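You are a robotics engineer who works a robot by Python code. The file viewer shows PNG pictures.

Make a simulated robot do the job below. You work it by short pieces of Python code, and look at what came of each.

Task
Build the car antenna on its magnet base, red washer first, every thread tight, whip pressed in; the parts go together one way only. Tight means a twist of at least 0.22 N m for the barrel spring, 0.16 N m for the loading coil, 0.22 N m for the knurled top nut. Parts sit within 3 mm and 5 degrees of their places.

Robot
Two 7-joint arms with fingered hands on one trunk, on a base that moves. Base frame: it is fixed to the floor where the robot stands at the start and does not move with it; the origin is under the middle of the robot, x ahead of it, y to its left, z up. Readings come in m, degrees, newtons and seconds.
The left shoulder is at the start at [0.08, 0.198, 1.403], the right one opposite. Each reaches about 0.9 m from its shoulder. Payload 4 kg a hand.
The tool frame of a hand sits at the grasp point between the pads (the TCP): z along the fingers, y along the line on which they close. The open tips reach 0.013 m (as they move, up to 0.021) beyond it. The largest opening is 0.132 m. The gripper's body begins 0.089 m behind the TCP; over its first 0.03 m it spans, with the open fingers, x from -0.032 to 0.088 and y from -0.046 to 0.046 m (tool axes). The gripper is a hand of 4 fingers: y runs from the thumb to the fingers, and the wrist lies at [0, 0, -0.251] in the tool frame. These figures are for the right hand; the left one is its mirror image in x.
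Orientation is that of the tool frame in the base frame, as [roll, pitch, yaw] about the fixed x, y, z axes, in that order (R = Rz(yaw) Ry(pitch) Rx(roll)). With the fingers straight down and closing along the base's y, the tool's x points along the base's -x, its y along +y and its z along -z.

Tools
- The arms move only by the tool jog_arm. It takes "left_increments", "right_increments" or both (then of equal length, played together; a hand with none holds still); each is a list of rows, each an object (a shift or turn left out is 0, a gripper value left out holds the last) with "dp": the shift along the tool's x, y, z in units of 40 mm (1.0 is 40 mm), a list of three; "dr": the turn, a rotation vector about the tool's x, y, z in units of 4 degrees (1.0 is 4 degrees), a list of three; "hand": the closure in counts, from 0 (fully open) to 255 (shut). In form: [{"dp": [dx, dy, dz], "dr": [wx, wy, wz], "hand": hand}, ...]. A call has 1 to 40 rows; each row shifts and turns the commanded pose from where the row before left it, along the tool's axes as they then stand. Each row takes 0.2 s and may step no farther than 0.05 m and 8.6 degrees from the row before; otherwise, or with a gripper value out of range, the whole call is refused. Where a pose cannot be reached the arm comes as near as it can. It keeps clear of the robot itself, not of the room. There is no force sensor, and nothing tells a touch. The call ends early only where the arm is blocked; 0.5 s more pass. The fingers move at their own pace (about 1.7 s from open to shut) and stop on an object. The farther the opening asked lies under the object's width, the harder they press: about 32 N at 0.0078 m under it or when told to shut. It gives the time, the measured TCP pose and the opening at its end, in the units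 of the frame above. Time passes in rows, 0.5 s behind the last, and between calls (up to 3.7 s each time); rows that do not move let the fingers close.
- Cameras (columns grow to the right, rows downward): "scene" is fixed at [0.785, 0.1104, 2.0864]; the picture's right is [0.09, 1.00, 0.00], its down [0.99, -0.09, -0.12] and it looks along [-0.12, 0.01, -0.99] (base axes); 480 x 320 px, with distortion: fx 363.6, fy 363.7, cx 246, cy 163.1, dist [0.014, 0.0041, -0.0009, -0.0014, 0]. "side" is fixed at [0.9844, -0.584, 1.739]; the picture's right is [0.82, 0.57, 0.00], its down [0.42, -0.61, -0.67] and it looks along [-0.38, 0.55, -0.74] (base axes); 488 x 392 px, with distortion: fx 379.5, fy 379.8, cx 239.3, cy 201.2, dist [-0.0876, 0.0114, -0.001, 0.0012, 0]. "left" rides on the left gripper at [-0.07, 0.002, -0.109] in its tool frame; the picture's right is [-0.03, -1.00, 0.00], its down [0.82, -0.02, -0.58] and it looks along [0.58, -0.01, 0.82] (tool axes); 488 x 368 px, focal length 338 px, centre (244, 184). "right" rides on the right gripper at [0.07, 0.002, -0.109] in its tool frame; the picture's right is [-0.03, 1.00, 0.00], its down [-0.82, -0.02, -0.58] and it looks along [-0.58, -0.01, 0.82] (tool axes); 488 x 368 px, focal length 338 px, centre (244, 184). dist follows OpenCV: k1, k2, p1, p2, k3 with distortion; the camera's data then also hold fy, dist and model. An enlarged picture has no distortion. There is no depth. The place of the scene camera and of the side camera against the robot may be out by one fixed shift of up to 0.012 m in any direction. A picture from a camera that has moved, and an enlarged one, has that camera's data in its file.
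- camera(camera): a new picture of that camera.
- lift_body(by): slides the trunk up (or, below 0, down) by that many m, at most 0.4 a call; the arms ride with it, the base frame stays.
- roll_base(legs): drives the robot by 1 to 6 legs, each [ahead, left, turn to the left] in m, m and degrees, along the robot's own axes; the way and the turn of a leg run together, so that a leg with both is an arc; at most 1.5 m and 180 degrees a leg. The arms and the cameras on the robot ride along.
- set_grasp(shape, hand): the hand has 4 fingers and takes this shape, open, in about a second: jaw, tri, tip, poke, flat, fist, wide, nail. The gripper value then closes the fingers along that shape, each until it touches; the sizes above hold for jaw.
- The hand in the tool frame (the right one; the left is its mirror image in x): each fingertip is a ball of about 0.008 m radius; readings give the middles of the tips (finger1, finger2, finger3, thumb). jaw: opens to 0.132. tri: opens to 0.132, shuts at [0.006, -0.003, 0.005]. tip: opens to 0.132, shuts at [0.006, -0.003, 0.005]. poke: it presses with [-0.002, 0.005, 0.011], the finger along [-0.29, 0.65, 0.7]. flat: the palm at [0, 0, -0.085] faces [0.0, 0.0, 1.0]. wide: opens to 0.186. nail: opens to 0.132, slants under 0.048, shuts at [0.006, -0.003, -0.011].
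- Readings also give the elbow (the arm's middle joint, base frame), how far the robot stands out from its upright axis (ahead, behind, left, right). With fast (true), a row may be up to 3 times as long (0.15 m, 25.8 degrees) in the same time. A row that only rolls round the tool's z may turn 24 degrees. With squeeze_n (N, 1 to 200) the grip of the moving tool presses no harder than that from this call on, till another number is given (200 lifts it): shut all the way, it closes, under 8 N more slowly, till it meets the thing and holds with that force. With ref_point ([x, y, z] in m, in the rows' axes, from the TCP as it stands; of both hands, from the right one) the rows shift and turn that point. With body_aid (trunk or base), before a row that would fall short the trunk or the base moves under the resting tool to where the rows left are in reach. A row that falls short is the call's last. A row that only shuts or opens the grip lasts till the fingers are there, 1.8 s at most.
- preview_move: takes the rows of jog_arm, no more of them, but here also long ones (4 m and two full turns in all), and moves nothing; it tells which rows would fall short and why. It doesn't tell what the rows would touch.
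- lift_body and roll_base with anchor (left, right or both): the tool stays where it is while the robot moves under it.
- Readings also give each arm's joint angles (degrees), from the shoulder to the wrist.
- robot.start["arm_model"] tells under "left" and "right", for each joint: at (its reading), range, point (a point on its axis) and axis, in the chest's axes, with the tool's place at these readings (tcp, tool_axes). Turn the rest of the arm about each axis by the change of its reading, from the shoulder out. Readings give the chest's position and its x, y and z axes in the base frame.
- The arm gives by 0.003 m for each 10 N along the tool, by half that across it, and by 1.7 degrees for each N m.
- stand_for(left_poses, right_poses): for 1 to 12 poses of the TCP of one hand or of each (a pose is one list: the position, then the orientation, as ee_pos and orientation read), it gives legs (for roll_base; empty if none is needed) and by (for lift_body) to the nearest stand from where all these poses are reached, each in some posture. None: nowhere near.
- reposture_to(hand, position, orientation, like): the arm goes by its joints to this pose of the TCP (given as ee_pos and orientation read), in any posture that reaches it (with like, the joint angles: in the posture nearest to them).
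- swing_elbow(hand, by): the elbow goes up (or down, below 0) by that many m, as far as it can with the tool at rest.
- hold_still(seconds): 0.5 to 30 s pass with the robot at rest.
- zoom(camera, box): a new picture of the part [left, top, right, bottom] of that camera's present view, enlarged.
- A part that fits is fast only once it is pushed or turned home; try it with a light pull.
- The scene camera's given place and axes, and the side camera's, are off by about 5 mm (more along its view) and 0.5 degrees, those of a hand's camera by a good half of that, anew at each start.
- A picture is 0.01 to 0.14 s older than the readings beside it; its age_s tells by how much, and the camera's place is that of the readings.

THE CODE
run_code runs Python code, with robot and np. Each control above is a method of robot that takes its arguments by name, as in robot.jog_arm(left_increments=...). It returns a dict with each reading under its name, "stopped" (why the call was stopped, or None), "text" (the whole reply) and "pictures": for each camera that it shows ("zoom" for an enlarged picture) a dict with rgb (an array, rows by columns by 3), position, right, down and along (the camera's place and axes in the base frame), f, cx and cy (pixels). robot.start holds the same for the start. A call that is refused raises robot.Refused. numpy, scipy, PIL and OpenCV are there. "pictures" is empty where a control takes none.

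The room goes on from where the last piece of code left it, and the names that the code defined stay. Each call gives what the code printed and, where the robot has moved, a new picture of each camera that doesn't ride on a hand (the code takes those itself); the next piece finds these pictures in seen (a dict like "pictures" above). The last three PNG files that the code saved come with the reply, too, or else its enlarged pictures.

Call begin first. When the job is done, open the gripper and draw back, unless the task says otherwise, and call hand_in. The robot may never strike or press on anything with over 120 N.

Request:
begin()

```text
The code runs in /workdir/runs/start0.
time_s: 0.0
left_ee_pos: [0.4188, 0.1875, 1.068]
left_orientation: [180.0, 0.0, 180.0]
left_width: 0.1319
left_shape: jaw
left_fingertips: [[-0.0188, 0.0739, 0.0051], [0.0183, 0.0734, 0.0052], [0.0178, -0.0741, 0.005], [-0.0185, -0.0746, 0.0051]]
left_joint angles: [-1.8, -39.5, 95.1, 62.4, 105.8, 163.9, -162.4]
left_elbow: [0.1315, 0.1953, 1.2114]
right_ee_pos: [0.3643, -0.1337, 0.9865]
right_orientation: [180.0, 0.1, 180.0]
right_width: 0.1317
right_shape: jaw
right_fingertips: [[0.0174, 0.0735, 0.0054], [-0.0183, 0.0741, 0.0054], [-0.0179, -0.0738, 0.0052], [0.0183, -0.0739, 0.005]]
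right_joint angles: [-12.6, -39.9, 66.4, 89.0, 113.9, 155.1, 36.5]
right_elbow: [0.0833, -0.1981, 1.1422]
trunk travel left (down, up): [-0.813, 0.027]
robot x, y, heading: [-0.0034, -0.0012, 0.1]
stands out: [0.514, 0.275, 0.275, 0.285]
chest position: [0.0025, 0.0013, 1.4033]
chest axes: [[1.0, 0.0, -0.0012], [0.0, 1.0, -0.0001], [0.0012, 0.0001, 1.0]]
at 0 s; pictures: scene, side
```

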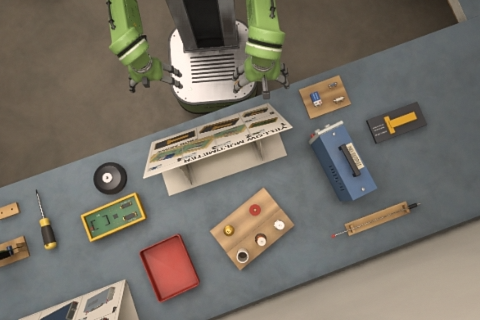

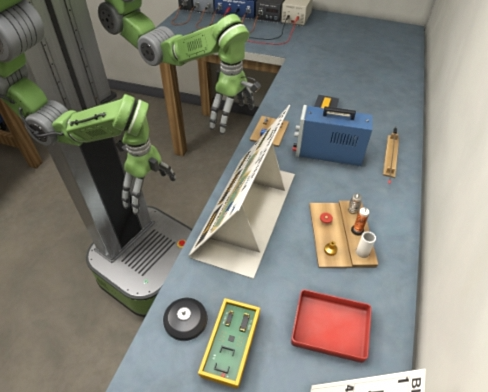

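```python
import numpy as np
from PIL import Image
print(robot.start.keys())
print(robot.start['arm_model'])
for k,p in robot.start['pictures'].items():
    print(k,{a:b for a,b in p.items() if a!='rgb'})
def save(p,name):
    Image.fromarray(p['rgb']).save(name)
z=robot.zoom(camera='scene',box=[200,180,310,280]); save(z['pictures']['zoom'],'a.png'); print(z['text'])
z=robot.zoom(camera='side',box=[295,180,395,280]); save(z['pictures']['zoom'],'b.png')
z=robot.zoom(camera='side',box=[150,280,230,360]); save(z['pictures']['zoom'],'c.png')
print({a:b for a,b in z['pictures']['zoom'].items() if a!='rgb'}, z['pictures']['zoom']['rgb'].shape)
```

```text
dict_keys(['stopped', 'text', 'time_s', 'left_ee_pos', 'left_orientation', 'left_width', 'left_shape', 'left_fingertips', 'left_joint angles', 'left_elbow', 'right_ee_pos', 'right_orientation', 'right_width', 'right_shape', 'right_fingertips', 'right_joint angles', 'right_elbow', 'trunk travel left (down, up)', 'robot x, y, heading', 'stands out', 'chest position', 'chest axes', 'pictures', 'arm_model'])
{'left': {'at': [-1.81, -39.47, 95.11, 62.42, 105.82, 163.86, -162.37], 'range': [[-107.0, 107.0], [-66.0, 124.0], [-26.0, 95.0], [2.0, 147.0], [-164.0, 164.0], [-164.0, 164.0], [-172.0, 172.0]], 'point': [[0.0783, 0.1974, 0.1003], [0.0784, 0.1974, 0.0002], [-0.0282, 0.2008, -0.1295], [0.1308, 0.1958, -0.1944], [0.2338, 0.1925, -0.1801], [0.4167, 0.1867, -0.0823], [0.4168, 0.1867, -0.1523]], 'axis': [[-0.0012, -0.0001, 1.0], [-0.0316, -0.9995, -0.0001], [-0.0316, -0.9995, -0.0001], [-0.0316, -0.9995, -0.0001], [-0.8814, 0.028, -0.4715], [-0.826, 0.2623, 0.4989], [-0.0016, -0.0001, 1.0]], 'slides': [False, False, False, False, False, False, False], 'tcp': [0.4171, 0.1868, -0.3336], 'tool_axes': [[-1.0, 0.0001, -0.0016], [0.0001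, 1.0, 0.0001], [0.0016, 0.0001, -1.0]]}, 'right': {'at': [-12.6, -39.87, 66.39, 88.96, 113.89, 155.06, 36.5], 'range': [[-107.0, 107.0], [-66.0, 124.0], [-26.0, 95.0], [2.0, 147.0], [-164.0, 164.0], [-164.0, 164.0], [-172.0, 172.0]], 'point': [[0.0783, -0.1976, 0.1003], [0.0784, -0.1976, 0.0002], [-0.0265, -0.2211, -0.1288], [0.0783, -0.1977, -0.2629], [0.1794, -0.1751, -0.2533], [0.3621, -0.1342, -0.1638], [0.3622, -0.1342, -0.2338]], 'axis': [[0.0012, 0.0001, -1.0], [0.2182, -0.9759, 0.0002], [0.2182, -0.9759, 0.0002], [0.2182, -0.9759, 0.0002], [0.8805, 0.1969, 0.4312], [0.6971, 0.5151, -0.4987], [0.0015, 0.0008, -1.0]], 'slides': [False, False, False, False, False, False, False], 'tcp': [0.3625, -0.134, -0.4151], 'tool_axes': [[-1.0, 0.0004, -0.0015], [0.0004, 1.0, 0.0008], [0.0015, 0.0008, -1.0]]}}
scene {'position': array([0.785 , 0.1104, 2.0864]), 'right': array([0.0863, 0.9963, 0.    ]), 'down': array([ 0.9892, -0.0857, -0.1191]), 'along': array([-0.1186,  0.0103, -0.9929]), 'f': 363.6, 'cx': 246.0, 'cy': 163.1, 'fy': 363.7, 'dist': array([ 0.014 ,  0.0041, -0.0009, -0.0014,  0.    ]), 'model': 'radial', 'age_s': 0.015}
right {'position': array([ 0.294 , -0.1332,  1.0963]), 'right': array([0.0245, 0.9997, 0.0026]), 'down': array([ 0.8167, -0.0215,  0.5767]), 'along': array([ 0.5766, -0.012 , -0.817 ]), 'f': 338.5, 'cx': 244.0, 'cy': 184.0, 'age_s': 0.045}
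left {'position': array([0.4892, 0.1885, 1.1771]), 'right': array([ 0.0255, -0.9997, -0.0012]), 'down': array([-0.8154, -0.0215,  0.5784]), 'along': array([-0.5782, -0.0138, -0.8157]), 'f': 338.5, 'cx': 244.0, 'cy': 184.0, 'age_s': 0.028}
side {'position': array([ 0.9844, -0.584 ,  1.739 ]), 'right': array([0.8224, 0.5689, 0.    ]), 'down': array([ 0.4233, -0.6119, -0.6682]), 'along': array([-0.3801,  0.5495, -0.744 ]), 'f': 379.5, 'cx': 239.3, 'cy': 201.2, 'fy': 379.8, 'dist': array([-0.0876,  0.0114, -0.001 ,  0.0012,  0.    ]), 'model': 'radial', 'age_s': 0.046}
3.20 times; it has an f, cx and cy of its own
{'position': array([ 0.9844, -0.584 ,  1.739 ]), 'right': array([0.8224, 0.5689, 0.    ]), 'down': array([ 0.4233, -0.6119, -0.6682]), 'along': array([-0.3801,  0.5495, -0.744 ]), 'f': 1787.1, 'cx': 481.2, 'cy': -372.8, 'age_s': 0.046} (392, 488, 3)
at 0 s; pictures: a.png, b.png, c.png
```

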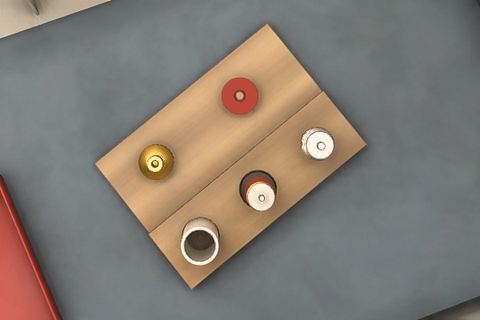

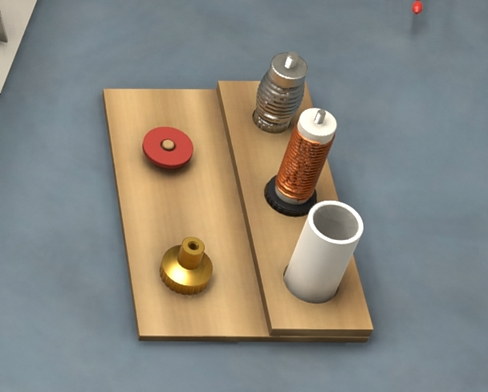

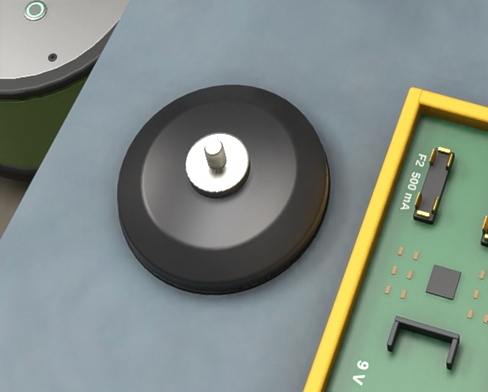

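```python
z=robot.zoom(camera='scene',box=[320,180,440,260]); save(z['pictures']['zoom'],'a.png'); print(z['text'])
z=robot.zoom(camera='side',box=[350,115,440,195]); save(z['pictures']['zoom'],'b.png')
z=robot.zoom(camera='scene',box=[0,100,240,320]); save(z['pictures']['zoom'],'c.png')
```

```text
4.00 times; it has an f, cx and cy of its own
at 0 s; pictures: a.png, b.png, c.png
```

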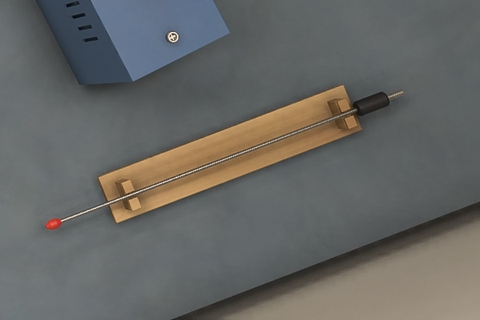

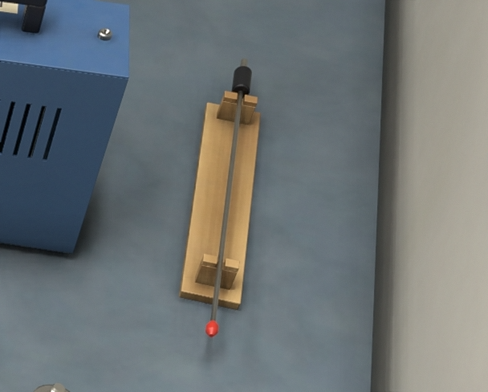

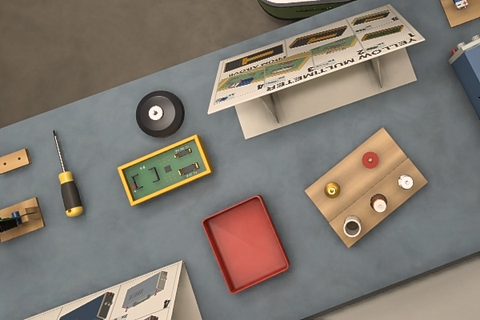

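```python
import cv2
from scipy.spatial.transform import Rotation as Rot
def ray(p,u,v):
    f=p['f']; fy=p.get('fy',f)
    if 'dist' in p and p['dist'] is not None:
        K=np.array([[f,0,p['cx']],[0,fy,p['cy']],[0,0,1.]])
        x,y=cv2.undistortPoints(np.array([[[u,v]]],float),K,np.array(p['dist'],float))[0,0]
    else:
        x=(u-p['cx'])/f; y=(v-p['cy'])/fy
    d=np.array(p['right'])*x+np.array(p['down'])*y+np.array(p['along'])
    return np.array(p['position'],float), d/np.linalg.norm(d)
def tri(*obs):
    A=np.zeros((3,3)); b=np.zeros(3); rs=[ray(*o) for o in obs]
    for o,d in rs:
        M=np.eye(3)-np.outer(d,d); A+=M; b+=M@o
    x=np.linalg.solve(A,b)
    res=[np.linalg.norm(np.cross(x-o,d)) for o,d in rs]
    return x,np.round(res,4)
def onz(p,u,v,z):
    o,d=ray(p,u,v); return o+d*(z-o[2])/d[2]
def proj(p,X):
    X=np.array(X,float)-p['position']
    c=np.array([X@p['right'],X@p['down'],X@p['along']])
    return np.array([p['cx']+p['f']*c[0]/c[2],p['cy']+p.get('fy',p['f'])*c[1]/c[2]])
def zm(cam,box,name=None):
    p=robot.zoom(camera=cam,box=[int(round(b)) for b in box])['pictures']['zoom']
    if name: save(p,name)
    return p
np.set_printoptions(precision=4,suppress=True,linewidth=160)
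A=zm('scene',[200,180,310,280]); B=zm('side',[295,180,395,280])
for n,a,b in [('washer peg',(240,96),(168,145)),('nut top',(155,163),(193,246)),('spring top',(321,146),(291,56)),('coil top',(261,198),(320,113)),('sleeve top',(200,245),(335,221)),
   ('board c1',(96,164),(138,337)),('board c2',(268,24),(104,89)),('board c3',(193,289),(372,329))]:
    print(n,*tri((A,*a),(B,*b)))
A2=zm('scene',[80,150,140,205],'a.png'); B2=zm('side',[150,280,230,360])
A3=zm('scene',[320,180,440,260]); B3=zm('side',[350,115,440,195])
print('whip tip',*tri((A3,53,224),(B3,212,328)))
print('whip plug end',*tri((A3,403,93),(B3,244,60)))
print('whip ferrule',*tri((A3,371,103),(B3,242,79)))
```

```text
washer peg [0.7961 0.1385 0.8867] [0.0023 0.0023]
nut top [0.8549 0.0478 0.9077] [0.0019 0.0019]
spring top [0.8487 0.2099 0.9542] [0.003 0.003]
coil top [0.8903 0.1474 0.9774] [0.0029 0.0029]
sleeve top [0.9317 0.0865 0.9526] [0.0026 0.0026]
board c1 [ 0.8519 -0.0151  0.8697] [0.003 0.003]
board c2 [0.7251 0.1746 0.8716] [0.0019 0.0019]
board c3 [0.9829 0.0743 0.8815] [0.0032 0.0032]
whip tip [0.9005 0.3821 0.8927] [0.0025 0.0025]
whip plug end [0.8202 0.6778 0.8933] [0.003 0.003]
whip ferrule [0.8267 0.6498 0.8958] [0.0022 0.0022]
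at 0 s; pictures: a.png
```

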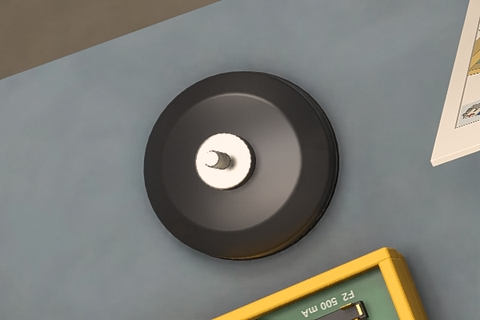

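```python
print('stud top',*tri((A2,212,159),(B2,214,147)))
print('boss',*tri((A2,223,161),(B2,217,163)))
S=robot.start['pictures']['scene']; D=robot.start['pictures']['side']
print('placard top L',*tri((S,143,178),(D,191,252)))
print('placard top R',*tri((S,287,154),(D,289,105)))
print('placard ?',*tri((S,143,178),(D,191,252)))
for u,v in [(0,187),(100,152),(300,82),(460,23)]:
    print('edge',onz(S,u,v,0.86))
for u,v in [(222,318),(480,217)]:
    print('far edge',onz(S,u,v,0.86))
zm('side',[170,90,320,290],'a.png'); zm('scene',[130,90,300,205],'b.png'); zm('side',[230,70,420,220],'c.png')
```

```text
stud top [ 0.6517 -0.3326  0.916 ] [0.0005 0.0005]
boss [ 0.6515 -0.333   0.8988] [0.0005 0.0005]
placard top L [ 0.637  -0.2135  0.9873] [0.0401 0.0401]
placard top R [0.6304 0.2154 1.158 ] [0.0316 0.0316]
placard ? [ 0.637  -0.2135  0.9873] [0.0401 0.0401]
edge [ 0.6482 -0.7019  0.86  ]
edge [ 0.5581 -0.3675  0.86  ]
edge [0.3712 0.3354 0.86  ]
edge [0.2075 0.9209 0.86  ]
far edge [1.1332 0.0029 0.86  ]
far edge [0.8857 0.8827 0.86  ]
at 0 s; pictures: a.png, b.png, c.png
```

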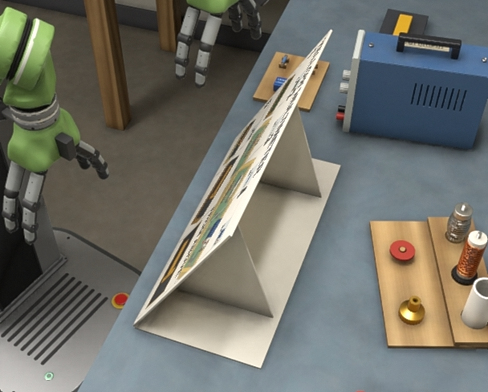

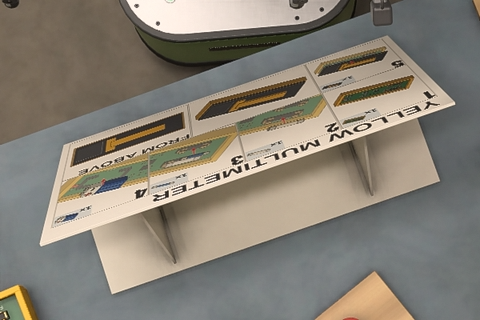

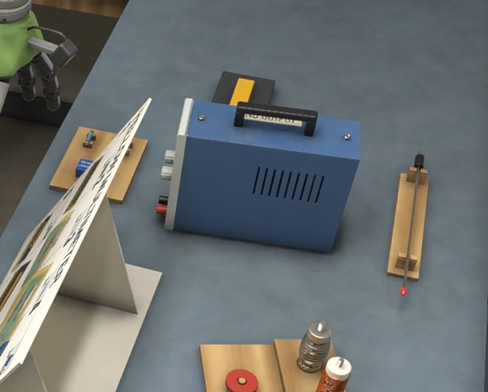

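```python
Za=zm('side',[170,90,320,290]); Zb=zm('scene',[130,90,300,205]); Zc=zm('side',[230,70,420,220])
print('placard top L',*tri((Zb,41,245),(Za,233,236)))
print('placard top R',*tri((Zb,455,103),(Za,331,31)))
print('placard bot L',*tri((Zb,63,145),(Za,135,325)))
print('placard foot L',*tri((Zb,111,294),(Za,262,367)))
print('placard foot R',*tri((Zb,440,180),(Za,340,165)))
Zd=zm('scene',[290,110,400,210],'a.png')
print(robot.stand_for(right_poses=[[0.652,-0.333,0.92,180,0,180],[0.652,-0.333,1.2,180,0,180],[0.796,0.1385,0.89,180,0,180],[0.93,0.0865,0.93,180,0,180]]))
```

```text
placard top L [ 0.6866 -0.1529  1.1256] [0.0001 0.0001]
placard top R [0.5813 0.2532 1.1226] [0.002 0.002]
placard bot L [ 0.5429 -0.1883  0.8732] [0.0014 0.0014]
placard foot L [ 0.7265 -0.1422  0.872 ] [0.0002 0.0002]
placard foot R [0.6215 0.2636 0.8664] [0.0015 0.0015]
{'stopped': None, 'text': 'legs: None\nby: None', 'legs': None, 'by': None, 'pictures': {}}
at 0 s; pictures: scene, side, a.png
```

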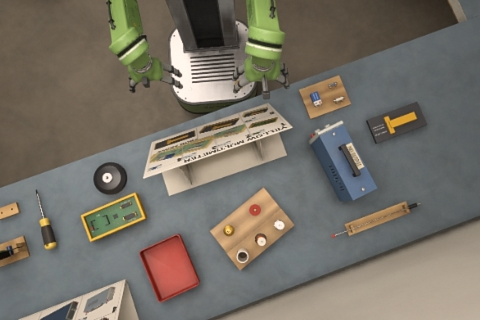

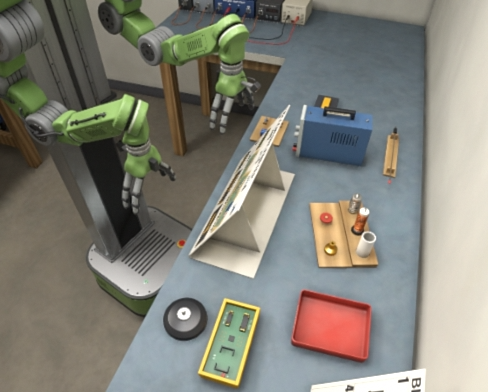

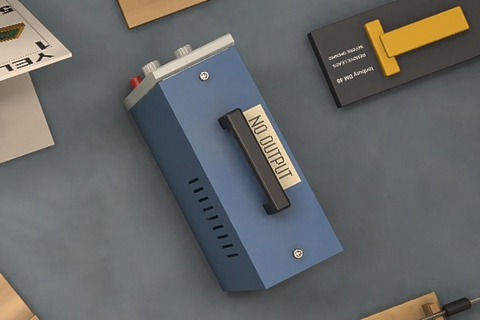

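```python
save(robot.camera(camera='right')['pictures']['right'],'a.png')
save(robot.camera(camera='left')['pictures']['left'],'b.png')
zm('side',[0,100,260,392],'c.png')
```

```text
at 0 s; pictures: a.png, b.png, c.png
```

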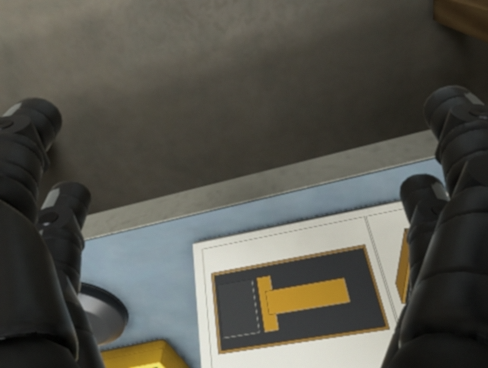

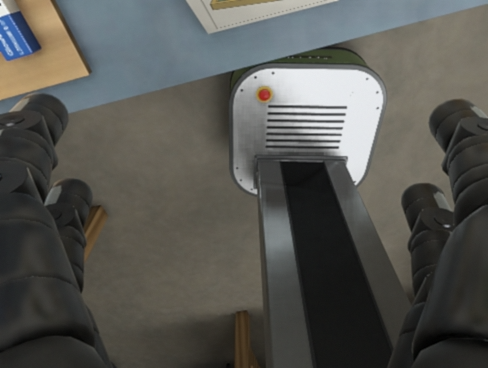

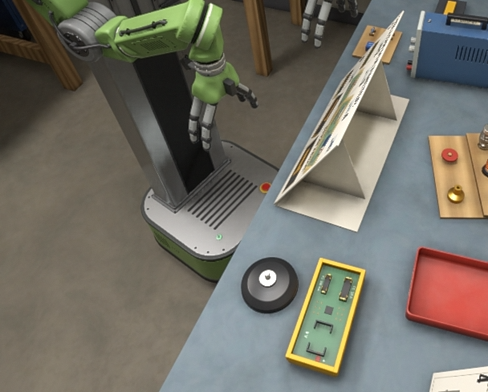

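```python
AM=robot.start['arm_model']
def fk(side,q,full=False):
    m=AM[side]; R=np.eye(3); t=np.zeros(3); pts=[]
    for i in range(7):
        p=np.array(m['point'][i]); a=np.array(m['axis'][i]); a=a/np.linalg.norm(a)
        pts.append(R@p+t)
        Ri=Rot.from_rotvec(a*np.radians(q[i]-m['at'][i])).as_matrix()
        t=R@(p-Ri@p)+t; R=R@Ri
    P=R@np.array(m['tcp'])+t; Rt=R@np.array(m['tool_axes']).T
    return (P,Rt,np.array(pts)) if full else (P,Rt)
for s in ['left','right']:
    for q in [AM[s]['at'],[0,0,0,0,0,0,0],[0,30,20,20,0,0,0]]:
        P,Rt,pts=fk(s,q,True); print(s,q,P,'\n',pts,'\n',Rt)
TH=np.radians(15.2); EA=np.array([np.cos(TH),np.sin(TH),0]); EL=np.array([-np.sin(TH),np.cos(TH),0]); EZ=np.array([0,0,1.])
def B2W(a,l,z): return a*EA+l*EL+z*EZ
def W2B(p): return np.array([np.dot(p,EA),np.dot(p,EL),p[2]])
```

```text
left [-1.81, -39.47, 95.11, 62.42, 105.82, 163.86, -162.37] [ 0.4171  0.1868 -0.3336] 
 [[ 0.0783  0.1974  0.1003]
 [ 0.0784  0.1974  0.0002]
 [-0.0282  0.2008 -0.1295]
 [ 0.1308  0.1958 -0.1944]
 [ 0.2338  0.1925 -0.1801]
 [ 0.4167  0.1867 -0.0823]
 [ 0.4168  0.1867 -0.1523]] 
 [[-1.      0.0001  0.0016]
 [ 0.0001  1.      0.0001]
 [-0.0016  0.0001 -1.    ]]
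left [0, 0, 0, 0, 0, 0, 0] [ 0.0796  0.1974 -0.8921] 
 [[ 0.0783  0.1974  0.1003]
 [ 0.0784  0.1974  0.0002]
 [ 0.0785  0.1974 -0.1677]
 [ 0.1147  0.1975 -0.3357]
 [ 0.0789  0.1974 -0.4333]
 [ 0.0791  0.1974 -0.6408]
 [ 0.0793  0.1974 -0.7108]] 
 [[-0.0001  1.      0.0013]
 [ 1.      0.0001  0.    ]
 [ 0.      0.0013 -1.    ]]
left [0, 30, 20, 20, 0, 0, 0] [ 0.8253  0.1974 -0.4487] 
 [[ 0.0783  0.1974  0.1003]
 [ 0.0784  0.1974  0.0002]
 [ 0.1625  0.1974 -0.1452]
 [ 0.3144  0.1974 -0.2254]
 [ 0.3939  0.1974 -0.2925]
 [ 0.589   0.1974 -0.3632]
 [ 0.6548  0.1974 -0.387 ]] 
 [[ 0.      0.3408  0.9402]
 [ 1.      0.     -0.    ]
 [-0.      0.9402 -0.3408]]
right [-12.6, -39.87, 66.39, 88.96, 113.89, 155.06, 36.5] [ 0.3625 -0.134  -0.4151] 
 [[ 0.0783 -0.1976  0.1003]
 [ 0.0784 -0.1976  0.0002]
 [-0.0265 -0.2211 -0.1288]
 [ 0.0783 -0.1977 -0.2629]
 [ 0.1794 -0.1751 -0.2533]
 [ 0.3621 -0.1342 -0.1638]
 [ 0.3622 -0.1342 -0.2338]] 
 [[-1.      0.0004  0.0015]
 [ 0.0004  1.      0.0008]
 [-0.0015  0.0008 -1.    ]]
right [0, 0, 0, 0, 0, 0, 0] [ 0.0794 -0.1976 -0.8921] 
 [[ 0.0783 -0.1976  0.1003]
 [ 0.0784 -0.1976  0.0002]
 [ 0.0786 -0.1976 -0.1677]
 [ 0.1148 -0.1976 -0.3357]
 [ 0.0789 -0.1976 -0.4333]
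 [ 0.0791 -0.1976 -0.6408]
 [ 0.0791 -0.1976 -0.7108]] 
 [[-0.0002  1.      0.0011]
 [ 1.      0.0002  0.    ]
 [ 0.      0.0011 -1.    ]]
right [0, 30, 20, 20, 0, 0, 0] [ 0.8252 -0.1976 -0.4489] 
 [[ 0.0783 -0.1976  0.1003]
 [ 0.0784 -0.1976  0.0002]
 [ 0.1625 -0.1976 -0.1451]
 [ 0.3144 -0.1976 -0.2253]
 [ 0.3939 -0.1976 -0.2925]
 [ 0.589  -0.1976 -0.3633]
 [ 0.6548 -0.1975 -0.3872]] 
 [[-0.0001  0.341   0.9401]
 [ 1.      0.0001  0.0001]
 [-0.      0.9401 -0.341 ]]
at 0 s; pictures: none, as the robot has not moved
```

```python
LAST=dict(robot.start)
def upd(r):
    global LAST
    for k,v in r.items():
        if k not in('pictures',): LAST[k]=v
    if r.get('stopped'): print('STOPPED:',r['stopped'])
    return r
def pose(side):
    return np.array(LAST[side+'_ee_pos'],float), Rot.from_euler('xyz',LAST[side+'_orientation'],degrees=True).as_matrix()
def jog(side,rows,**kw):
    return upd(robot.jog_arm(**{side+'_increments':rows},**kw))
ims=[]
for h in [80,150,200,255]:
    r=jog('right',[{'hand':h}])
    print(h,r['right_width'],r['right_fingertips'],r['time_s'])
    ims.append((zm('side',[100,120,200,220])['rgb'],robot.camera(camera='right')['pictures']['right']['rgb']))
print(r['text'])
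def mosaic(lst,name,cols=2):
    H=max(i.shape[0] for i in lst); W=max(i.shape[1] for i in lst); rows=(len(lst)+cols-1)//cols
    M=np.zeros((H*rows,W*cols,3),np.uint8)
    for k,i in enumerate(lst): M[(k//cols)*H:(k//cols)*H+i.shape[0],(k%cols)*W:(k%cols)*W+i.shape[1]]=i
    Image.fromarray(M).save(name)
mosaic([i[0] for i in ims],'a.png'); mosaic([i[1] for i in ims],'b.png')
```

```text
80 0.088 [[0.0183, 0.0529, 0.0053], [-0.0181, 0.0533, 0.005], [-0.0175, -0.0532, 0.0047], [0.0174, -0.0548, 0.0054]] 2.7
150 0.0496 [[0.0186, 0.0315, 0.0048], [-0.017, 0.0317, 0.0047], [-0.0177, -0.0324, 0.0056], [0.0176, -0.0343, 0.0043]] 4.2
200 0.0271 [[0.0177, 0.0219, 0.0054], [-0.0172, 0.0213, 0.0051], [-0.0181, -0.0208, 0.0048], [0.0183, -0.0217, 0.0055]] 5.5
255 0.0001 [[0.0184, 0.0047, 0.0037], [-0.0178, 0.0046, 0.0044], [-0.0181, -0.0053, 0.0041], [0.0177, -0.0054, 0.0039]] 7.0
time_s: 7.0
left_ee_pos: [0.419, 0.1877, 1.0684]
left_orientation: [180.0, -0.1, 180.0]
left_width: 0.1319
left_shape: jaw
left_fingertips: [[-0.0188, 0.0739, 0.0051], [0.0183, 0.0734, 0.0052], [0.0178, -0.0741, 0.005], [-0.0185, -0.0746, 0.0051]]
left_joint angles: [-1.8, -39.4, 95.3, 62.1, 105.8, 163.9, -162.5]
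left_elbow: [0.1313, 0.1958, 1.2098]
right_ee_pos: [0.3628, -0.1349, 0.9875]
right_orientation: [180.0, 0.0, 180.0]
right_width: 0.0001
right_shape: jaw
right_fingertips: [[0.0184, 0.0047, 0.0037], [-0.0178, 0.0046, 0.0044], [-0.0181, -0.0053, 0.0041], [0.0177, -0.0054, 0.0039]]
right_joint angles: [-12.5, -40.2, 66.7, 89.0, 113.7, 155.3, 36.3]
right_elbow: [0.079, -0.1984, 1.14]
right joints allow a turn about the tool's z of: [140.0, -220.0]
trunk travel left (down, up): [-0.813, 0.027]
robot x, y, heading: [-0.0034, -0.0012, 0.1]
stands out: [0.515, 0.275, 0.275, 0.285]
chest position: [0.0025, 0.0013, 1.4033]
chest axes: [[1.0, 0.0, -0.0012], [0.0, 1.0, -0.0001], [0.0012, 0.0001, 1.0]]
at 7 s; pictures: scene, side, a.png, b.png
```

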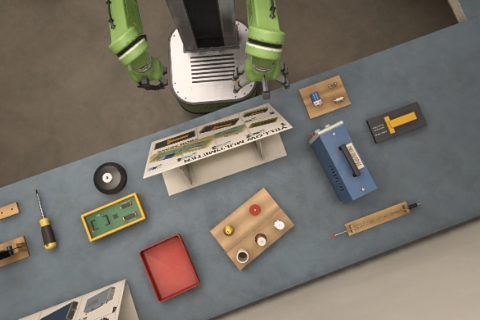

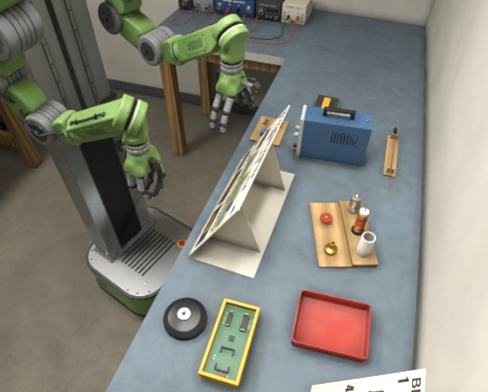

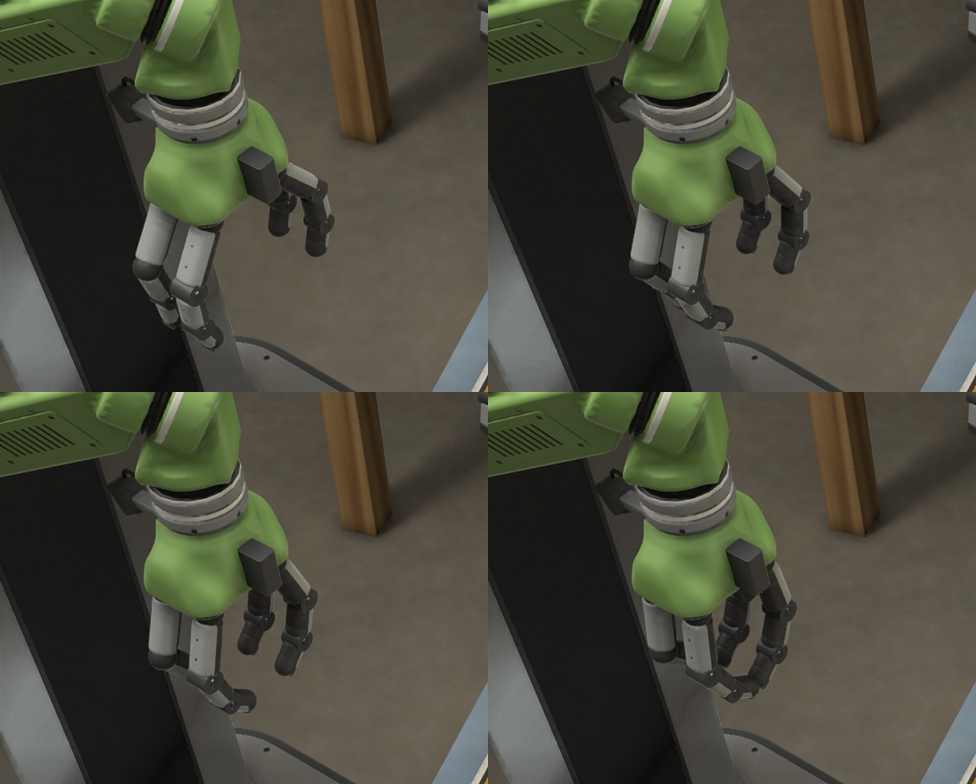

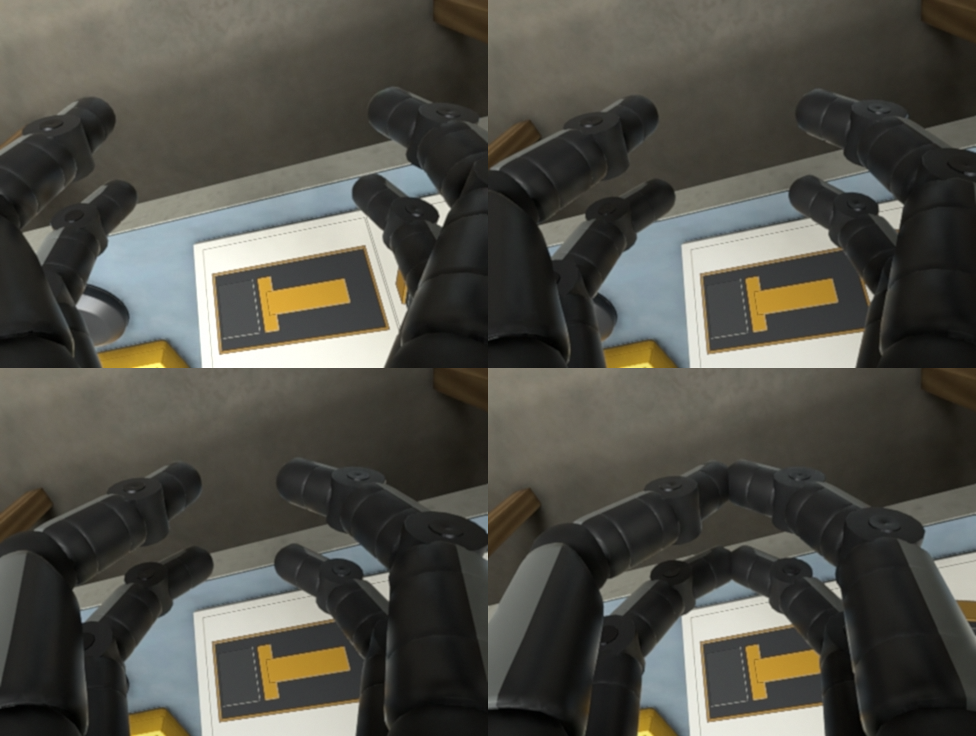

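```python
r=jog('right',[{'hand':0}]); print(r['right_ee_pos'],r['right_orientation'],r['right_joint angles'])
for i in range(3):
    r=upd(robot.hold_still(seconds=0.5)); print(r['right_ee_pos'],r['right_orientation'],r['right_joint angles'],r['left_ee_pos'])
r=upd(robot.roll_base(legs=[[-0.15,0,0],[0,0,15.1]])); print(r['text'])
```

```text
[0.3628, -0.1349, 0.9875] [180.0, 0.0, 180.0] [-12.5, -40.2, 66.7, 89.0, 113.7, 155.3, 36.3]
[0.3628, -0.1349, 0.9875] [180.0, 0.0, 180.0] [-12.5, -40.2, 66.7, 89.0, 113.7, 155.3, 36.3] [0.419, 0.1877, 1.0684]
[0.3628, -0.1349, 0.9875] [180.0, 0.0, 180.0] [-12.5, -40.2, 66.7, 89.0, 113.7, 155.3, 36.3] [0.419, 0.1877, 1.0684]
[0.3628, -0.1349, 0.9875] [180.0, 0.0, 180.0] [-12.5, -40.2, 66.7, 89.0, 113.7, 155.3, 36.3] [0.419, 0.1877, 1.0684]
time_s: 12.7
left_ee_pos: [0.2077, 0.289, 1.0682]
left_orientation: [-179.9, -0.1, -165.0]
left_width: 0.1319
left_shape: jaw
left_fingertips: [[-0.0188, 0.0739, 0.0051], [0.0183, 0.0734, 0.0052], [0.0178, -0.0741, 0.005], [-0.0185, -0.0746, 0.0051]]
left_joint angles: [-1.8, -39.5, 95.2, 62.2, 105.8, 163.9, -162.4]
left_elbow: [-0.073, 0.2238, 1.2099]
right_ee_pos: [0.2365, -0.0355, 0.9875]
right_orientation: [180.0, -0.1, -165.0]
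right_width: 0.1315
right_shape: jaw
right_fingertips: [[0.0186, 0.0742, 0.0047], [-0.0181, 0.0742, 0.0053], [-0.0188, -0.0738, 0.0049], [0.018, -0.074, 0.0047]]
right_joint angles: [-12.6, -40.2, 66.7, 89.0, 113.7, 155.3, 36.3]
right_elbow: [-0.0232, -0.1714, 1.1393]
trunk travel left (down, up): [-0.813, 0.027]
robot x, y, heading: [-0.1474, -0.0037, 14.9]
stands out: [0.515, 0.275, 0.275, 0.285]
chest position: [-0.149, -0.0008, 1.4032]
chest axes: [[0.9657, 0.2597, -0.0015], [-0.2597, 0.9657, -0.0002], [0.0014, 0.0005, 1.0]]
at 13 s; pictures: scene, side
```

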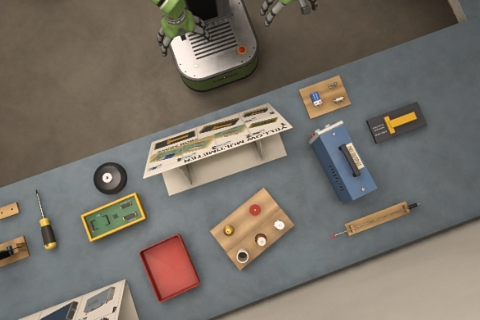

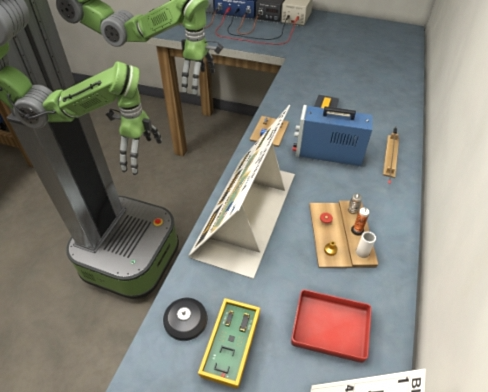

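```python
from scipy.optimize import least_squares
def chest():
    return np.array(LAST['chest position'],float), np.array(LAST['chest axes'],float).T
def ik(side,P,R,q0,fix=None,C=None):
    cp,cR=C if C is not None else chest()
    Pl=cR.T@(P-cp); Rl=cR.T@R
    rng=np.array(AM[side]['range'])
    def f(q):
        p,r=fk(side,q)
        e=list((p-Pl)*100)+list(Rot.from_matrix(r@Rl.T).as_rotvec()*30)
        if fix: e+= [(q[i]-v)*w for i,v,w in fix]
        return e
    s=least_squares(f,np.clip(q0,rng[:,0]+1e-3,rng[:,1]-1e-3),bounds=(rng[:,0],rng[:,1]))
    return s.x,np.linalg.norm(s.fun[:6])
def armpts(side,q,C=None):
    cp,cR=C if C is not None else chest()
    P,Rt,pts=fk(side,q,True); return pts@cR.T+cp
PLA=np.array([0.6866,-0.1529,1.1256]); PLB=np.array([0.5813,0.2532,1.1236])
def segdist(a,b,c,d):
    s=np.linspace(0,1,60)[:,None]; X=a+(b-a)*s
    t=np.clip((X-c)@(d-c)/((d-c)@(d-c)),0,1)[:,None]
    return np.linalg.norm(X-(c+t*(d-c)),axis=1).min()
def plclear(side,q=None,C=None):
    if q is None: q=LAST[side+'_joint angles']
    p=armpts(side,q,C); return min(segdist(p[i],p[i+1],PLA,PLB) for i in range(2,6))
def Rdown(yaw): return Rot.from_euler('xyz',[180,0,yaw],degrees=True).as_matrix()
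def Cst(a,l,hd=15.2,z=1.43): return B2W(a,l,z),Rot.from_euler('z',hd,degrees=True).as_matrix()
parts={'washer':[0.7961,0.1385,0.885],'nut':[0.8549,0.0478,0.89],'spring':[0.8487,0.2099,0.93],'coil':[0.8903,0.1474,0.955],'sleeve':[0.9317,0.0865,0.935]}
for n,P in parts.items():
  for (a,l) in [(0.15,-0.3),(0.2,-0.3),(0.25,-0.3),(0.3,-0.3),(0.25,-0.55),(0.3,-0.6)]:
    C=Cst(a,l); out=[]
    for fix in [[(3,2,0.01)],[(2,20,0.01)]]:
        q,e=ik('left',np.array(P),Rdown(33.8),[0,20,40,20,130,90,0],fix,C)
        out.append((np.round(q),round(e,2),round(plclear('left',q,C),3)))
    print(n,a,l,*out)
```

```text
washer 0.15 -0.3 (array([  3.,  63.,  -9.,  13., 157.,  80.,  83.]), np.float64(0.08), np.float64(0.079)) (array([  3.,  58.,  -3.,  14., 156.,  82.,  82.]), np.float64(0.12), np.float64(0.073))
washer 0.2 -0.3 (array([  3.,  26.,  45.,   2., 155.,  87.,  80.]), np.float64(0.0), np.float64(0.064)) (array([  3.,  27.,  20.,  39., 147., 104.,  73.]), np.float64(0.0), np.float64(0.025))
washer 0.25 -0.3 (array([  3.,   7.,  66.,   2., 154.,  90.,  79.]), np.float64(0.0), np.float64(0.057)) (array([  3.,  15.,  20.,  59., 142., 115.,  67.]), np.float64(0.0), np.float64(0.001))
washer 0.3 -0.3 (array([  4., -10.,  83.,   2., 154.,  89.,  79.]), np.float64(0.0), np.float64(0.058)) (array([  4.,   5.,  20.,  73., 138., 122.,  63.]), np.float64(0.0), np.float64(0.015))
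washer 0.25 -0.55 (array([ 30.,  39.,  29.,   2., 156.,  84.,  54.]), np.float64(0.0), np.float64(0.079)) (array([ 30.,  36.,  20.,  22., 152.,  94.,  50.]), np.float64(0.0), np.float64(0.052))
washer 0.3 -0.6 (array([ 38.,  32.,  39.,   2., 155.,  86.,  46.]), np.float64(0.0), np.float64(0.078)) (array([ 38.,  31.,  20.,  33., 149., 100.,  40.]), np.float64(0.0), np.float64(0.039))
nut 0.15 -0.3 (array([ -7.,  64., -12.,  19., 157.,  81.,  93.]), np.float64(2.52), np.float64(0.084)) (array([ -7.,  64., -12.,  19., 157.,  81.,  93.]), np.float64(2.52), np.float64(0.083))
nut 0.2 -0.3 (array([ -8.,  47.,  20.,   2., 157.,  82.,  93.]), np.float64(0.0), np.float64(0.092)) (array([ -8.,  47.,  20.,   3., 156.,  82.,  93.]), np.float64(0.0), np.float64(0.09))
nut 0.25 -0.3 (array([ -8.,  21.,  52.,   2., 154.,  89.,  91.]), np.float64(0.0), np.float64(0.073)) (array([ -8.,  24.,  20.,  46., 145., 109.,  82.]), np.float64(0.0), np.float64(0.02))
nut 0.3 -0.3 (array([ -9.,   2.,  72.,   2., 153.,  91.,  91.]), np.float64(0.0), np.float64(0.069)) (array([ -9.,  13.,  20.,  63., 140., 118.,  78.]), np.float64(0.0), np.float64(0.003))
nut 0.25 -0.55 (array([ 19.,  31.,  40.,   2., 155.,  87.,  64.]), np.float64(0.0), np.float64(0.082)) (array([ 19.,  31.,  20.,  34., 148., 102.,  58.]), np.float64(0.0), np.float64(0.041))
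nut 0.3 -0.6 (array([ 26.,  19.,  54.,   2., 154.,  89.,  56.]), np.float64(0.0), np.float64(0.079)) (array([ 26.,  23.,  20.,  47., 145., 110.,  47.]), np.float64(0.0), np.float64(0.025))
spring 0.15 -0.3 (array([  7.,  68., -12.,  19., 156.,  84.,  77.]), np.float64(3.96), np.float64(0.117)) (array([  7.,  68., -12.,  19., 156.,  84.,  77.]), np.float64(3.96), np.float64(0.117))
spring 0.2 -0.3 (array([  8.,  67., -11.,  17., 155.,  87.,  75.]), np.float64(0.31), np.float64(0.126)) (array([  8.,  65.,  -8.,  17., 154.,  88.,  75.]), np.float64(0.32), np.float64(0.124))
spring 0.25 -0.3 (array([  9.,  32.,  43.,   2., 152.,  93.,  72.]), np.float64(0.0), np.float64(0.112)) (array([  9.,  33.,  20.,  37., 145., 110.,  65.]), np.float64(0.0), np.float64(0.068))
spring 0.3 -0.3 (array([  9.,  12.,  66.,   2., 151.,  96.,  70.]), np.float64(0.0), np.float64(0.103)) (array([  9.,  21.,  20.,  58., 137., 123.,  56.]), np.float64(0.0), np.float64(0.033))
spring 0.25 -0.55 (array([ 31.,  68., -12.,  19., 155.,  85.,  53.]), np.float64(3.08), np.float64(0.128)) (array([ 31.,  68., -12.,  19., 155.,  85.,  53.]), np.float64(3.08), np.float64(0.128))
spring 0.3 -0.6 (array([ 38.,  68., -12.,  19., 155.,  86.,  46.]), np.float64(2.13), np.float64(0.137)) (array([ 38.,  68., -11.,  18., 155.,  86.,  46.]), np.float64(2.13), np.float64(0.137))
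coil 0.15 -0.3 (array([  1.,  71., -12.,  19., 155.,  86.,  83.]), np.float64(4.65), np.float64(0.137)) (array([  1.,  71., -12.,  19., 155.,  86.,  83.]), np.float64(4.65), np.float64(0.137))
coil 0.2 -0.3 (array([  1.,  70., -12.,  18., 153.,  90.,  81.]), np.float64(0.93), np.float64(0.145)) (array([  1.,  69., -11.,  18., 153.,  90.,  81.]), np.float64(0.93), np.float64(0.145))
coil 0.25 -0.3 (array([  1.,  38.,  39.,   2., 151.,  95.,  79.]), np.float64(0.0), np.float64(0.138)) (array([  1.,  38.,  20.,  33., 144., 111.,  72.]), np.float64(0.0), np.float64(0.096))
coil 0.3 -0.3 (array([  1.,  17.,  64.,   2., 149., 100.,  77.]), np.float64(0.0), np.float64(0.126)) (array([  1.,  24.,  20.,  57., 135., 126.,  63.]), np.float64(0.0), np.float64(0.052))
coil 0.25 -0.55 (array([ 25.,  70., -12.,  18., 154.,  89.,  58.]), np.float64(1.45), np.float64(0.152)) (array([ 25.,  70., -11.,  18., 154.,  90.,  58.]), np.float64(1.45), np.float64(0.151))
coil 0.3 -0.6 (array([ 31.,  70.,  -6.,   9., 155.,  87.,  52.]), np.float64(0.03), np.float64(0.176)) (array([ 31.,  63.,   1.,  12., 153.,  91.,  51.]), np.float64(0.07), np.float64(0.164))
sleeve 0.15 -0.3 (array([ -5.,  69., -12.,  19., 157.,  81.,  90.]), np.float64(7.18), np.float64(0.127)) (array([ -5.,  69., -12.,  19., 157.,  81.,  90.]), np.float64(7.18), np.float64(0.127))
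sleeve 0.2 -0.3 (array([ -5.,  69., -12.,  19., 155.,  85.,  89.]), np.float64(3.45), np.float64(0.135)) (array([ -5.,  68., -12.,  19., 155.,  85.,  89.]), np.float64(3.45), np.float64(0.134))
sleeve 0.25 -0.3 (array([ -6.,  68.,  -4.,   6., 156.,  83.,  90.]), np.float64(0.01), np.float64(0.169)) (array([ -6.,  60.,   4.,  11., 154.,  89.,  88.]), np.float64(0.05), np.float64(0.152))
sleeve 0.3 -0.3 (array([ -6.,  29.,  47.,   2., 152.,  94.,  86.]), np.float64(0.0), np.float64(0.136)) (array([ -6.,  31.,  20.,  41., 143., 113.,  78.]), np.float64(0.0), np.float64(0.078))
sleeve 0.25 -0.55 (array([ 18.,  68., -12.,  18., 155.,  87.,  65.]), np.float64(1.79), np.float64(0.148)) (array([ 18.,  68., -11.,  18., 155.,  87.,  65.]), np.float64(1.79), np.float64(0.147))
sleeve 0.3 -0.6 (array([ 24.,  68.,  -2.,   3., 157.,  81.,  61.]), np.float64(0.0), np.float64(0.182)) (array([ 24.,  58.,   7.,  10., 154.,  89.,  59.]), np.float64(0.03), np.float64(0.163))
at 13 s; pictures: none, as the robot has not moved
```

```python
r=upd(robot.lift_body(by=0.027)); print(r['chest position'],r['trunk travel left (down, up)'])
def eul(R): return [float(x) for x in Rot.from_matrix(R).as_euler('xyz',degrees=True)]
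def repost(side,P,R,like=None):
    kw=dict(hand=side,position=[float(x) for x in P],orientation=eul(R))
    if like is not None: kw['like']=[float(x) for x in like]
    r=upd(robot.reposture_to(**kw)); return r
cp,cR=chest()
P=cp+cR@np.array([0.63,0.2,0]); P[2]=1.24
for j in [2,20,40]:
    q,e=ik('left',P,Rdown(15.2),[0,20,40,20,130,90,0],[(3,j,0.01)]); print(q,e)
# right: fingers pointing ahead and down 45 deg, camera on top
def Rtilt(yaw,tilt,side):
    # fingers point along heading yaw, tilt degrees up from straight down; camera on the upper/outer side
    R0=Rdown(0) if side=='right' else Rdown(180)
    return Rot.from_euler('z',yaw,degrees=True).as_matrix()@Rot.from_euler('y',-tilt,degrees=True).as_matrix()@R0
Pr=cp+cR@np.array([0.42,-0.42,0]); Pr[2]=1.26
for j in [60,90,120]:
    q,e=ik('right',Pr,Rtilt(15.2,80,'right'),[20,-30,60,80,100,90,0],[(3,j,0.01)]); print(q,e)
print(Rtilt(15.2,80,'right'))
```

```text
[-0.1486, 0.0003, 1.4266] [-0.84, 0.0]
[  0.2829  43.5009  68.3532   2.0001 117.4948 150.8178  27.3621] 3.7262513721582147e-11
[  0.2824  41.9663  62.7994  13.3068 105.695  164.      15.5624] 0.0031913290344919862
[  0.2824  41.953   62.7798  13.3522 105.695  164.      15.5624] 0.012709348444330845
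[ 67.1353 -66.      89.6645  89.0601  96.898  -87.4553  53.032 ] 0.01688484008346746
[ 67.1271 -64.8251  88.2458  90.      96.7897 -87.7119  53.8247] 2.9706718153849673e-11
[ 67.1256 -27.876   40.7427 120.      96.3828 -96.8489  76.1851] 7.056589477464976e-14
[[ 0.1676  0.2622  0.9504]
 [ 0.0455 -0.965   0.2582]
 [ 0.9848  0.     -0.1736]]
at 14 s; pictures: scene, side
```

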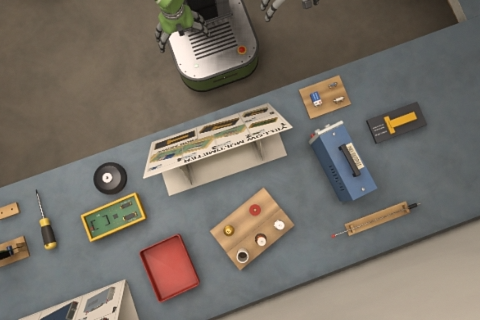

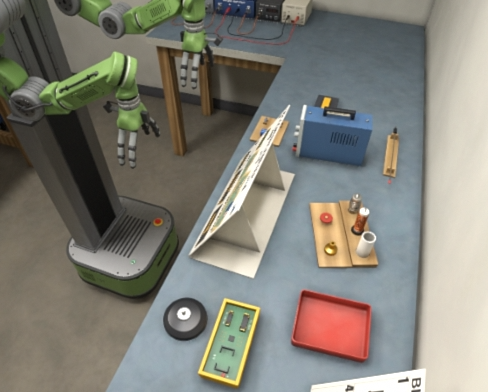

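```python
CMD={}
def sync(side=None):
    for s in ([side] if side else ['left','right']): CMD[s]=pose(s)
sync()
def mkrows(P0,R0,P1,R1,step=0.02,astep=6,hand=None,rv=None):
    if rv is None: rv=Rot.from_matrix(R0.T@R1).as_rotvec()
    n=int(max(1,np.ceil(np.linalg.norm(P1-P0)/step-1e-9),np.ceil(np.degrees(np.linalg.norm(rv))/astep-1e-9)))
    rows=[]; R=R0.copy(); dR=Rot.from_rotvec(rv/n).as_matrix()
    for i in range(n):
        row={'dp':[float(x) for x in R.T@((P1-P0)/n)/0.04],'dr':[float(x) for x in np.degrees(rv/n)/4]}
        if hand is not None: row['hand']=hand
        rows.append(row); R=R@dR
    return rows,R
def status(side):
    P,R=pose(side); Pc,Rc=CMD[side]
    print(side,'t',LAST['time_s'],'P',P,'B',W2B(P),'ori',LAST[side+'_orientation'],'err mm',np.round((P-Pc)*1000,1),'deg',np.round(np.degrees(Rot.from_matrix(R@Rc.T).as_rotvec()),2),'w',LAST[side+'_width'],'q',LAST[side+'_joint angles'],'plc',round(plclear(side),3),'chest z',LAST['chest position'][2])
def goto(side,P=None,R=None,d=None,step=0.02,astep=6,hand=None,rv=None,quiet=False,**kw):
    P0,R0=CMD[side]
    P1=P0.copy() if P is None else np.array(P,float)
    if d is not None: P1=P1+np.array(d,float)
    rows,R1=mkrows(P0,R0,P1,R0 if R is None else R,step,astep,hand,rv)
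    for i in range(0,len(rows),40):
        r=jog(side,rows[i:i+40],**kw)
        if r.get('stopped'):
            print(r['text']); sync(side); status(side); return False
    CMD[side]=(P1,R1)
    if not quiet: status(side)
    return True
def roll(side,deg,astep=15,**kw):
    return goto(side,rv=np.radians([0,0,deg]),astep=astep,**kw)
def prev(side,P,R=None):
    P0,R0=CMD[side]; rows,_=mkrows(P0,R0,np.array(P,float),R0 if R is None else R,0.04,8)
    print(robot.preview_move(**{side+'_increments':rows})['text'])
def cam(c,name=None):
    p=robot.camera(camera=c)['pictures'][c]
    if name: save(p,name)
    return p
roll('left',-180)
cp,cR=chest(); P=cp+cR@np.array([0.63,0.2,0]); P[2]=1.24
prev('left',P,Rdown(15.2))
```

```text
left t 17.2 P [0.2055 0.289  1.0954] B [0.2741 0.225  1.0954] ori [180.0, -0.2, 14.9] err mm [-0.9 -0.2 -0.9] deg [ 0.17 -0.26 -0.1 ] w 0.1319 q [-1.8, -39.8, 95.4, 62.9, 104.9, 164.9, 16.6] plc 0.409 chest z 1.4266
left hand would fall short: row 1, 2, 3, 4 (row 1: joint 3, 6 at its end (1 is at the shoulder); short by 0.034 m and 0.0 degrees; another posture of the arm reaches the last pose; with body_aid the robot looks for a place from which the rows are in reach)
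left fingertips at the last pose, as now bent (base frame): [[0.409, 0.281, 1.235], [0.443, 0.29, 1.235], [0.405, 0.433, 1.235], [0.37, 0.424, 1.235]]
at 17 s; pictures: scene, side
```

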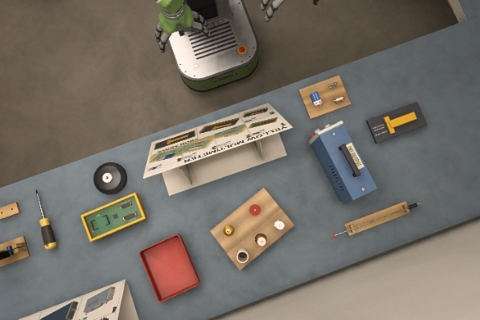

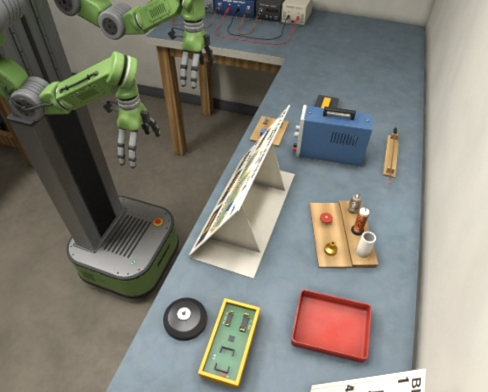

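```python
cp,cR=chest()
for x in [0.35,0.42,0.46,0.5,0.54,0.58,0.62,0.66,0.69]:
    best=None
    for z in np.arange(0.9,1.45,0.01):
        P=cp+cR@np.array([x,0.2,0]); P[2]=z
        q,e=ik('left',P,Rdown(15.2),[0,20,70,20,120,140,20])
        if e<0.02: best=(round(z,2),np.round(q))
    print(x,best)
```

```text
0.35 (np.float64(1.08), array([  1., -57.,  93.,  83., 106., 164.,  15.]))
0.42 (np.float64(1.09), array([  0., -38.,  94.,  62., 106., 164.,  15.]))
0.46 (np.float64(1.1), array([  0., -26.,  91.,  52., 106., 164.,  15.]))
0.5 (np.float64(1.13), array([  0., -13.,  95.,  35., 110., 160.,  20.]))
0.54 (np.float64(1.18), array([  0.,   5.,  95.,  17., 109., 160.,  19.]))
0.58 (np.float64(1.24), array([  0.,  28.,  88.,   2., 108., 162.,  18.]))
0.62 (np.float64(1.27), array([  0.,  45.,  70.,   3., 106., 164.,  16.]))
0.66 (np.float64(1.44), array([  0., 124., -14.,   2., 121., 146.,  31.]))
0.69 (np.float64(1.38), array([  0., 101.,  -2.,  19., 106., 164.,  16.]))
at 17 s; pictures: none, as the robot has not moved
```

```python
def cpt(x,y,z):
    cp,cR=chest(); P=cp+cR@np.array([x,y,0]); P[2]=z; return P
ok=goto('left',cpt(0.52,0.2,1.095),Rdown(15.2))
ok=ok and goto('left',cpt(0.57,0.2,1.16))
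ok=ok and goto('left',cpt(0.62,0.2,1.23))
# right hand: level fingers, ahead of the right shoulder
Pr=cpt(0.55,-0.33,1.26); Rr=Rtilt(15.2,75,'right')
for j in [60,90,120]:
    q,e=ik('right',Pr,Rr,[20,-30,60,80,100,90,0],[(3,j,0.01)]); print(q,e)
```

```text
left t 19.0 P [0.3009 0.3287 1.0945] B [0.3766 0.2383 1.0945] ori [179.9, 0.0, 14.9] err mm [-0.7  0.1 -0.5] deg [-0.1  -0.03 -0.3 ] w 0.1319 q [0.4, -8.2, 80.2, 43.5, 114.2, 154.8, 23.6] plc 0.33 chest z 1.4307
left t 20.3 P [0.3497 0.3409 1.159 ] B [0.4268 0.2373 1.159 ] ori [179.9, 0.1, 15.4] err mm [-0.5  0.2 -1. ] deg [-0.12  0.07  0.2 ] w 0.1319 q [0.2, 10.6, 83.0, 21.7, 114.5, 154.4, 24.5] plc 0.331 chest z 1.4334
left t 21.9 P [0.399  0.3552 1.2309] B [0.4782 0.2382 1.2309] ori [179.9, 0.0, 15.4] err mm [-1.5 -0.6  0.9] deg [-0.1  -0.03  0.2 ] w 0.1319 q [0.4, 36.0, 70.8, 9.6, 111.9, 157.4, 21.8] plc 0.358 chest z 1.4334
[  20.7944   10.647    -5.696   147.      164.       98.715  -129.0272] 4.35459037298131
[  20.7945   10.6471   -5.696   147.      164.       98.7152 -129.0273] 4.354590373000588
[  20.7945   10.6471   -5.696   147.      164.       98.7152 -129.0273] 4.354590372989453
at 22 s; pictures: scene, side
```

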